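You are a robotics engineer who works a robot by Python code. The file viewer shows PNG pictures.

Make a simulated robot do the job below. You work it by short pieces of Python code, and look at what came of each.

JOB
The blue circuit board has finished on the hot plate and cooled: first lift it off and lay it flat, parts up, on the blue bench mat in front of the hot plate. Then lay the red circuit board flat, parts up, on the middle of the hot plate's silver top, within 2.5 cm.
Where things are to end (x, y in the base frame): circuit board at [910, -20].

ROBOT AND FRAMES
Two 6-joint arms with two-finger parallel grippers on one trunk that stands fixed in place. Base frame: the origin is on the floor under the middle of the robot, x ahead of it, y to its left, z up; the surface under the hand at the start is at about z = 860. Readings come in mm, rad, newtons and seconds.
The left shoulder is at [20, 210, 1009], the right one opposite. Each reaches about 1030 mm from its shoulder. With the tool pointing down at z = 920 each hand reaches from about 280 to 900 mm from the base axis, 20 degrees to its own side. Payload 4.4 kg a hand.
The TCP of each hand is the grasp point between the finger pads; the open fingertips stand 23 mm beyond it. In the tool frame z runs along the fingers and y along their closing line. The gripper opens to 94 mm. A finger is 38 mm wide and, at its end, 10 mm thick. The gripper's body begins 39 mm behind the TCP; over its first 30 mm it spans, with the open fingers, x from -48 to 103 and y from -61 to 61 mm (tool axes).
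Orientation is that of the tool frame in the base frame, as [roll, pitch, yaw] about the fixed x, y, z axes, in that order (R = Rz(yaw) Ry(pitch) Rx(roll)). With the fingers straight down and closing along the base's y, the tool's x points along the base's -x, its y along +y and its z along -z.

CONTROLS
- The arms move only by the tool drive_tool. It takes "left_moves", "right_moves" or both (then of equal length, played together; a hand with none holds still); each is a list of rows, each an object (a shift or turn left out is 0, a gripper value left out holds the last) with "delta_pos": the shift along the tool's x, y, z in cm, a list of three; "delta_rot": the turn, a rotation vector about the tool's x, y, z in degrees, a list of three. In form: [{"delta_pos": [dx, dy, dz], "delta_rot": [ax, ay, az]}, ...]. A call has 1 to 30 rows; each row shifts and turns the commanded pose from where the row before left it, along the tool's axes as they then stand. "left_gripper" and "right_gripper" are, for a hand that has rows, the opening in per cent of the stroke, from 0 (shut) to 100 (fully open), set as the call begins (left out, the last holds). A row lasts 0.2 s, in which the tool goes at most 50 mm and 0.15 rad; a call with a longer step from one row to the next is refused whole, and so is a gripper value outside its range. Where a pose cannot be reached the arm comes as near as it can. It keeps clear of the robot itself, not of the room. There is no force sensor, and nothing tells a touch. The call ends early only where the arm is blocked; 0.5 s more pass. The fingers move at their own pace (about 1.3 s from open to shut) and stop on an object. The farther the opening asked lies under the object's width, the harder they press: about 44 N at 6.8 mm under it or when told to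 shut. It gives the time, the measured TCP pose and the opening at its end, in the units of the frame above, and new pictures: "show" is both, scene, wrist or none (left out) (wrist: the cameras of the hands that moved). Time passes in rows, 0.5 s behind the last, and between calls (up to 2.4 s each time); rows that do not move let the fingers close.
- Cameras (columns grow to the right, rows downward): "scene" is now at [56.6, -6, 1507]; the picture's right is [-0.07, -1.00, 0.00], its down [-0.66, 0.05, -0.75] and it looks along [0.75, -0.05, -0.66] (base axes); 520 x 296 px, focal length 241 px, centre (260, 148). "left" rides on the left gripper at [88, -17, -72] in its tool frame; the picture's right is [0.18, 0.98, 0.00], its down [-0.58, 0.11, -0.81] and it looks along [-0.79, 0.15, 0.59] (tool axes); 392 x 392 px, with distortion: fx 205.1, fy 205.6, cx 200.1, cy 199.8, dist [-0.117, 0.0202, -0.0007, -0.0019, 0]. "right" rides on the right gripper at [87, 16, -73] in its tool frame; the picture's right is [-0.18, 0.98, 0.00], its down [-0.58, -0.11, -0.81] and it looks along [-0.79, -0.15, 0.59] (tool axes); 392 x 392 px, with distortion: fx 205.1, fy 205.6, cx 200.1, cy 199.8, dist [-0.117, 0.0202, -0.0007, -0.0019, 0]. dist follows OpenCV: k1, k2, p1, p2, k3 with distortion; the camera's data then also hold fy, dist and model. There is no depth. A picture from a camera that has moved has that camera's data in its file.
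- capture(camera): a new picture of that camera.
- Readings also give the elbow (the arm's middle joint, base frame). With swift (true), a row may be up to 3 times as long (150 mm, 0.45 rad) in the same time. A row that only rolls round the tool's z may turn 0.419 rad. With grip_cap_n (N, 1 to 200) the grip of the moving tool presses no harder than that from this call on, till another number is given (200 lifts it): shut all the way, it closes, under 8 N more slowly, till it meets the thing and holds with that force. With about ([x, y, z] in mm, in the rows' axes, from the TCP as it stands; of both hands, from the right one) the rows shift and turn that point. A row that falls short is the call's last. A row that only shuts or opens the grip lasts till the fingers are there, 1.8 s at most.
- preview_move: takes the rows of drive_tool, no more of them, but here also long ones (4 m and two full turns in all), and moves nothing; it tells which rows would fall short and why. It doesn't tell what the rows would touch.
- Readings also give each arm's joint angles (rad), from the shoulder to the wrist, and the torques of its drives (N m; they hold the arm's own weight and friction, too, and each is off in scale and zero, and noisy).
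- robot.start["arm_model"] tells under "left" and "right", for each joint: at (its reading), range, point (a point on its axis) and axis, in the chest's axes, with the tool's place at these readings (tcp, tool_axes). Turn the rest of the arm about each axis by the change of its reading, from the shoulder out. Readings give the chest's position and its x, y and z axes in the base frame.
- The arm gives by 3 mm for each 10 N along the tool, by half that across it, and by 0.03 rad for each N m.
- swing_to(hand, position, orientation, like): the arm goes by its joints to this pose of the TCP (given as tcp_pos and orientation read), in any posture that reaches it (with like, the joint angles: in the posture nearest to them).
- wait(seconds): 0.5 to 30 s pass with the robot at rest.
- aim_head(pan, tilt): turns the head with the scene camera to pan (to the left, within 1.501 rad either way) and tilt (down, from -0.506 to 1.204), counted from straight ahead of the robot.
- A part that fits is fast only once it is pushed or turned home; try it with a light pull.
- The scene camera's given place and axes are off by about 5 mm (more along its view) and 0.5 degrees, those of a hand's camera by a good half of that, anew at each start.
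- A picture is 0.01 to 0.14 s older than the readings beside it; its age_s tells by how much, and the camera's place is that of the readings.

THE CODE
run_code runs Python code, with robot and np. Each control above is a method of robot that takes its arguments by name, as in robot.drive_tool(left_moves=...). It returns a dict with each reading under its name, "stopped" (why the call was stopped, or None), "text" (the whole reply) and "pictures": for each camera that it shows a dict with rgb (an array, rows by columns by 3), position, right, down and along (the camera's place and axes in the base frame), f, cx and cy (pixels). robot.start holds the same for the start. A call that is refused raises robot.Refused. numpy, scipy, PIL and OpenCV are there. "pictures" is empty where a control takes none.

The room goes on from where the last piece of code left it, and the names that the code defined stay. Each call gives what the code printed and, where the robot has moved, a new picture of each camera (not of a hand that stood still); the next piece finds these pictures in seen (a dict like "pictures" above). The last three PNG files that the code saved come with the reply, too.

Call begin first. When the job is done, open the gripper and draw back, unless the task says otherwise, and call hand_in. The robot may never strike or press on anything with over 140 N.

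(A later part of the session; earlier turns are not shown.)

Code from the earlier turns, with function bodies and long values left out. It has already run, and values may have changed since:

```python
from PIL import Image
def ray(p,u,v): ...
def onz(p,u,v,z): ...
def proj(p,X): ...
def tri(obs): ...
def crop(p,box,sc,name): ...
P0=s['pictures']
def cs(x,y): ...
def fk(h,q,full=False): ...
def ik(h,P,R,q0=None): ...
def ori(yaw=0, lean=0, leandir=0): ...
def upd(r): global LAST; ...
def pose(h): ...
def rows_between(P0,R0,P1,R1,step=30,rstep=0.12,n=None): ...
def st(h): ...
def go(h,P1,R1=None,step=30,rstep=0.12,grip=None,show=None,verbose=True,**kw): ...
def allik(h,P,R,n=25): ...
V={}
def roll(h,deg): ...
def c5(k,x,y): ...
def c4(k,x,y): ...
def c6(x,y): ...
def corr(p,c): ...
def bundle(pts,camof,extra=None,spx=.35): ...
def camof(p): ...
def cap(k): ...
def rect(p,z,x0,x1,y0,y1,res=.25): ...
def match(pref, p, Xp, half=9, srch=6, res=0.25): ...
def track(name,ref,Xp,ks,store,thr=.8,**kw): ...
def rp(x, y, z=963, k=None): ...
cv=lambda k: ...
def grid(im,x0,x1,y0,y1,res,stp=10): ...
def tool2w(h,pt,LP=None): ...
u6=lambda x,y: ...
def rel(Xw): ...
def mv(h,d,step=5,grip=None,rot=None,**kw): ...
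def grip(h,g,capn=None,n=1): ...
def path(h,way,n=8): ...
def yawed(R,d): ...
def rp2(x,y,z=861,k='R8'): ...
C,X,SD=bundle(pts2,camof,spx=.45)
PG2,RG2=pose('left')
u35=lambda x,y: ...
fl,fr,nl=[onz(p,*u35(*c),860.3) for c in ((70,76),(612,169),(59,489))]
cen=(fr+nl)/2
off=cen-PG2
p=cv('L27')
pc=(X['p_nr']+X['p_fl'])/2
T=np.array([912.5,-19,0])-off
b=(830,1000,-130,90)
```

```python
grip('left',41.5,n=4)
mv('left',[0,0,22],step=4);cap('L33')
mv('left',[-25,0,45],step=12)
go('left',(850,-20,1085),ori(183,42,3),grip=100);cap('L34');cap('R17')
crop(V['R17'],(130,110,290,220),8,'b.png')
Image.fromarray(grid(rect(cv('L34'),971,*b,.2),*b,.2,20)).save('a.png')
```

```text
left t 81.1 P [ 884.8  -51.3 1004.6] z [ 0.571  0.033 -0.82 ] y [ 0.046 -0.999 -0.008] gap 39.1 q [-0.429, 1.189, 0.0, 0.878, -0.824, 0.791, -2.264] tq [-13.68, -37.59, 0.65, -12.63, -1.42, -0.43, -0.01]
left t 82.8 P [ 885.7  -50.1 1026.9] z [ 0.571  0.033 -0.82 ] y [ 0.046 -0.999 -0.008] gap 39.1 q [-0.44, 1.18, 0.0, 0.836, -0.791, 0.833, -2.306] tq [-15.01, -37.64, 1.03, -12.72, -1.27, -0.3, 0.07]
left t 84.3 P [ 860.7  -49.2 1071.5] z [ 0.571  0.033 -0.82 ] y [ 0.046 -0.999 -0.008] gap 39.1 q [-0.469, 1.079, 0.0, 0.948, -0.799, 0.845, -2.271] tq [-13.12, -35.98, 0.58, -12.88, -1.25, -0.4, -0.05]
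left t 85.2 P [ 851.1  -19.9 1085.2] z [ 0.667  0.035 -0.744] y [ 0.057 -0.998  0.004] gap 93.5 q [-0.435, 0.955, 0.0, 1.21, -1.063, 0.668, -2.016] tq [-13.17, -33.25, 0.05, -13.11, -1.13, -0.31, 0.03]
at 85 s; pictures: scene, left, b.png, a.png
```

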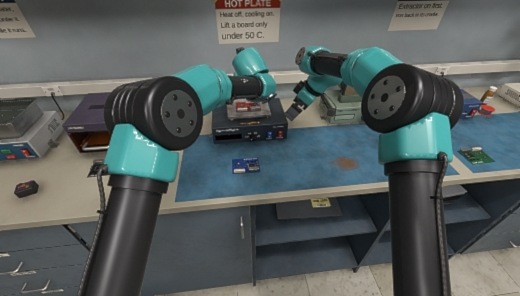

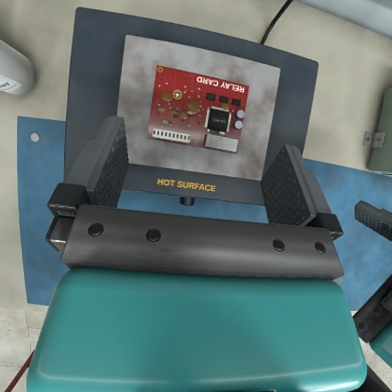

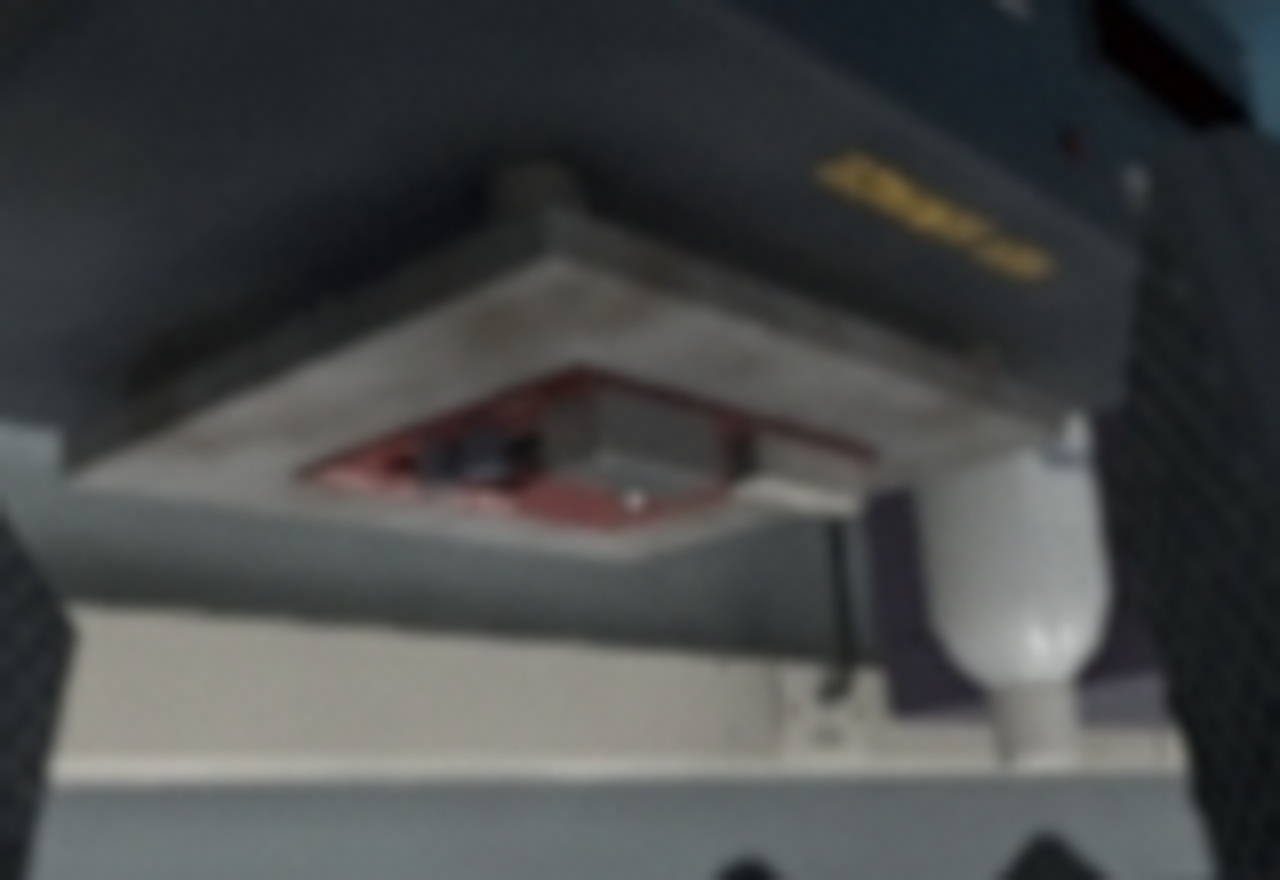

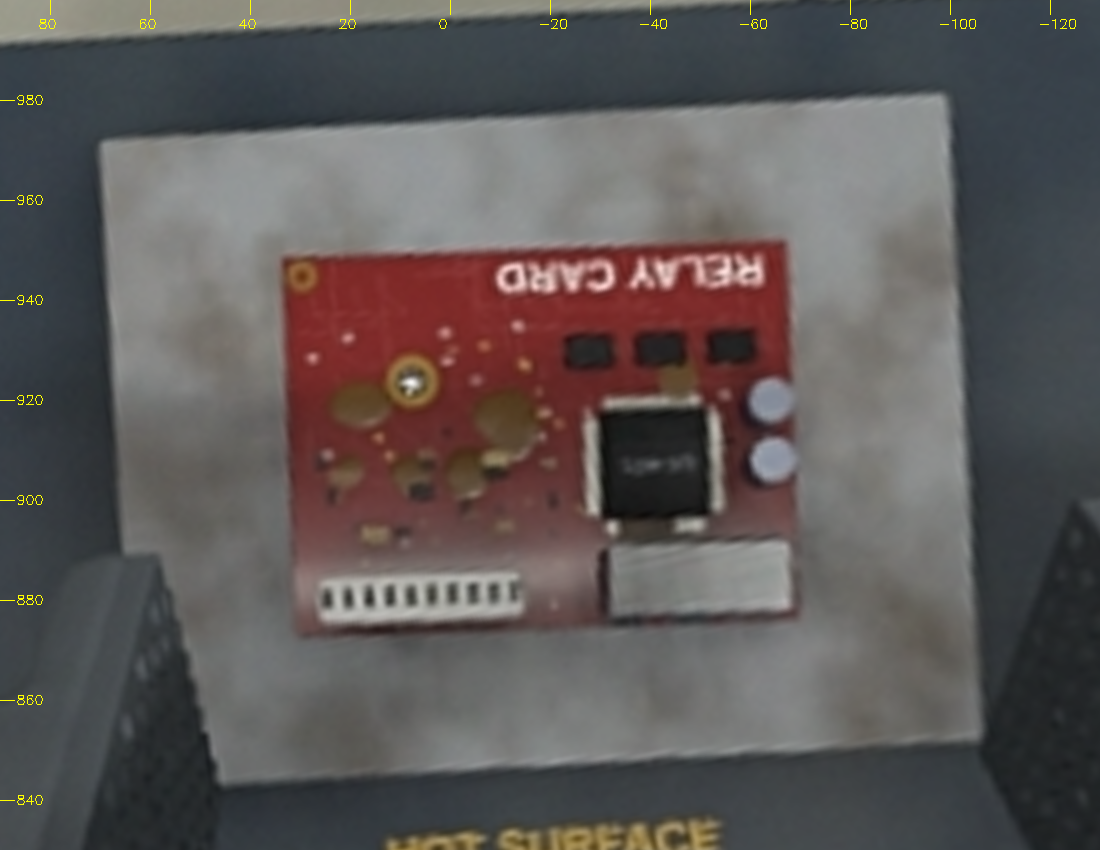

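```python
go('right',(640,-370,1200),ori(20,0,0))
go('left',(700,0,1130),ori(183,42,3));cap('L35')
go('left',(640,200,1220),ori(183,35,3))
upd(robot.wait(seconds=3))
S2=robot.capture(camera='scene')['pictures']['scene']
Image.fromarray(np.concatenate([P0['scene']['rgb'][60:220],S2['rgb'][60:220]],0)).resize((1560,960),Image.BICUBIC).save('b.png')
crop(V['L35'],(40,0,360,230),4,'a.png')
```

```text
right t 87.7 P [ 641.3 -369.4 1199.2] z [ 0.007  0.005 -1.   ] y [-0.346  0.938  0.003] gap 94.1 q [-0.068, 0.45, 0.0, 1.302, -0.351, 1.417, -0.225] tq [-13.96, -16.6, -0.32, -11.34, -1.63, 0.16, 0.05]
left t 89.3 P [ 700.5   -0.7 1128.9] z [ 0.669  0.029 -0.742] y [ 0.049 -0.999  0.005] gap 93.5 q [-0.501, 0.606, 0.0, 1.789, -1.335, 0.625, -1.627] tq [-8.57, -24.27, 0.27, -12.49, -0.98, 0.14, 0.05]
left t 91.3 P [ 637.1  201.5 1223. ] z [ 0.574  0.029 -0.818] y [ 0.047 -0.999 -0.002] gap 93.5 q [-0.346, 0.271, 0.0, 1.833, -0.843, 0.705, -2.293] tq [-7.79, -17.97, 0.5, -12.67, -1.41, -0.43, 0.17]
at 94 s; pictures: scene, right, left, b.png, a.png
```

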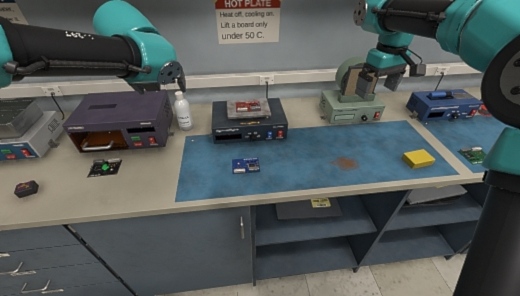

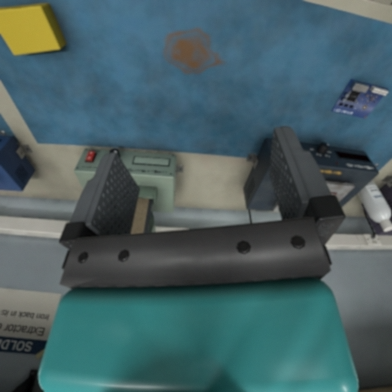

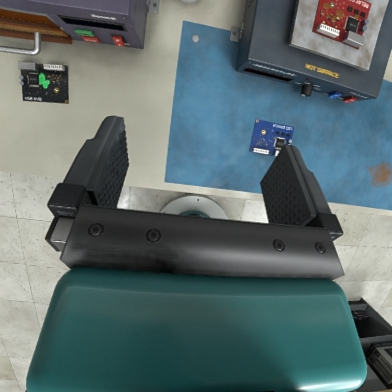

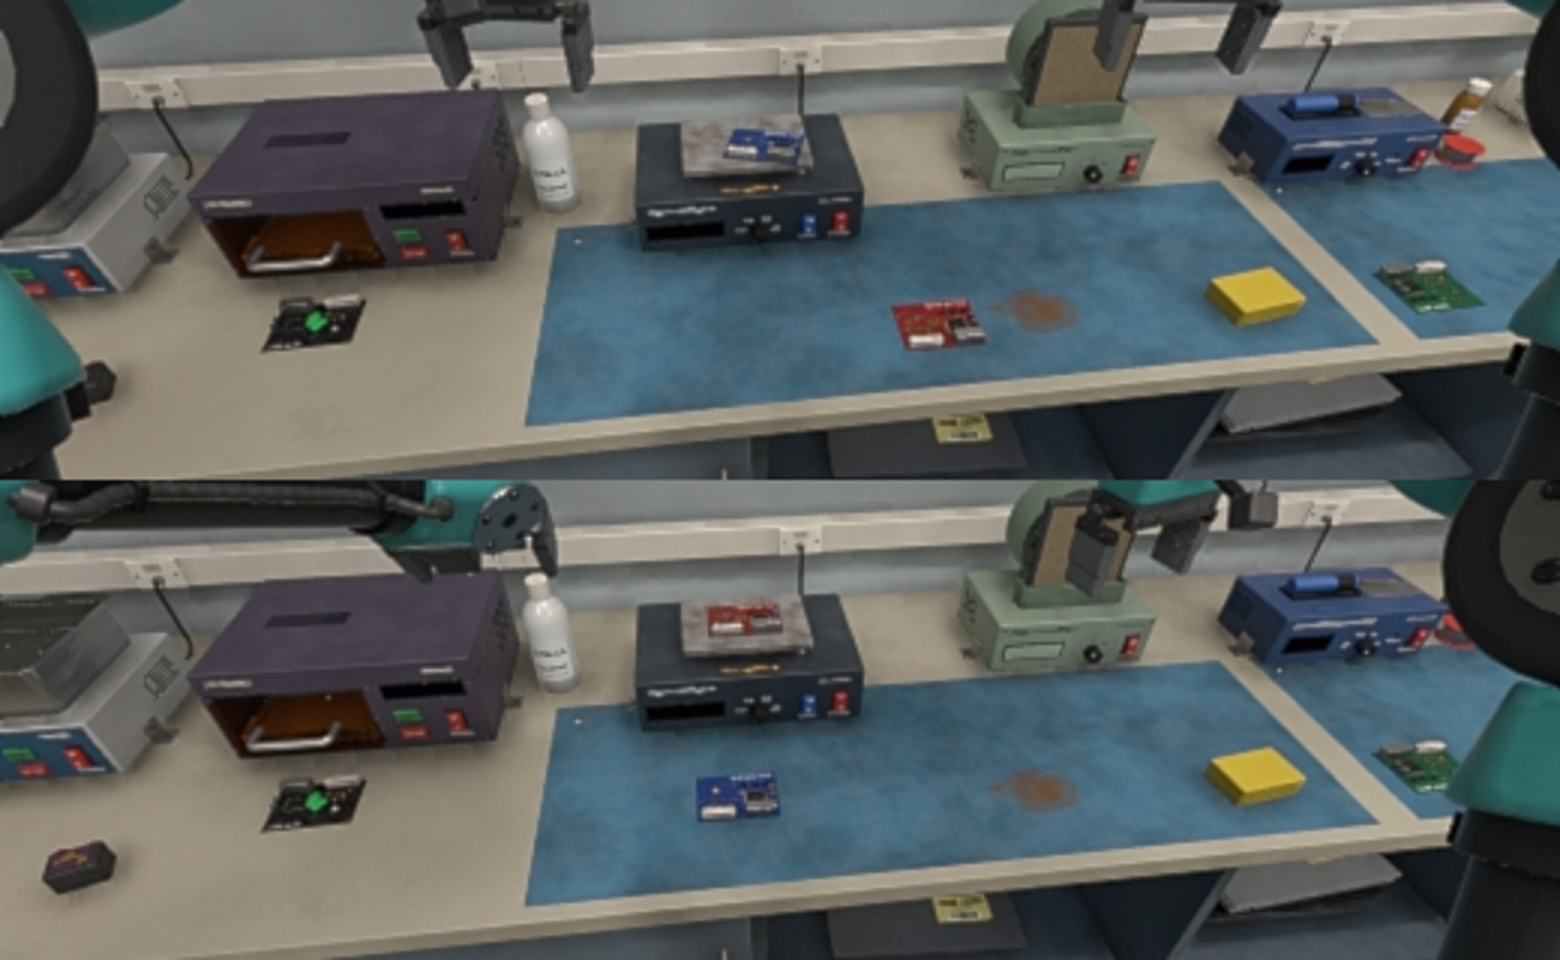

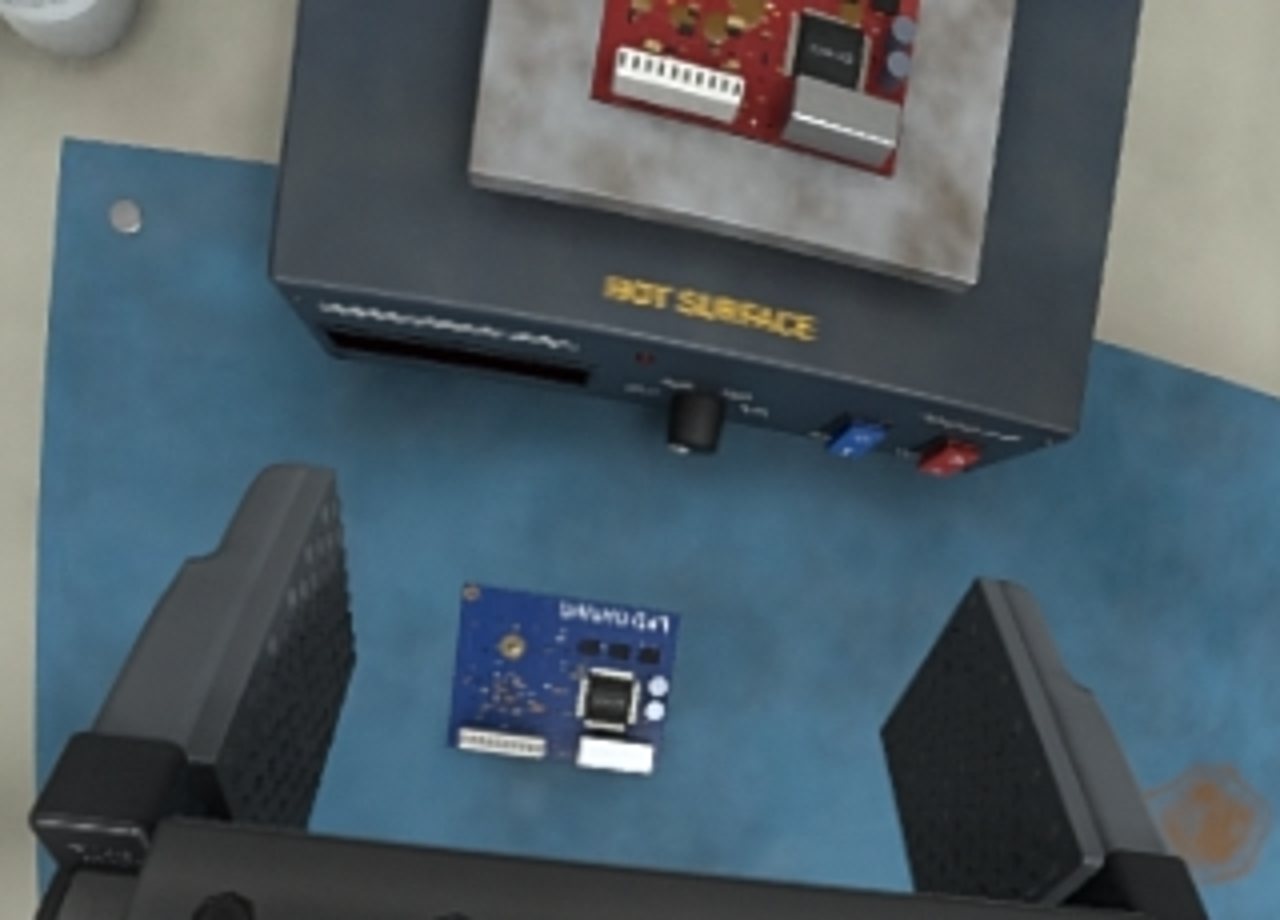

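Request:
hand_in()

```text
Handed in.
```

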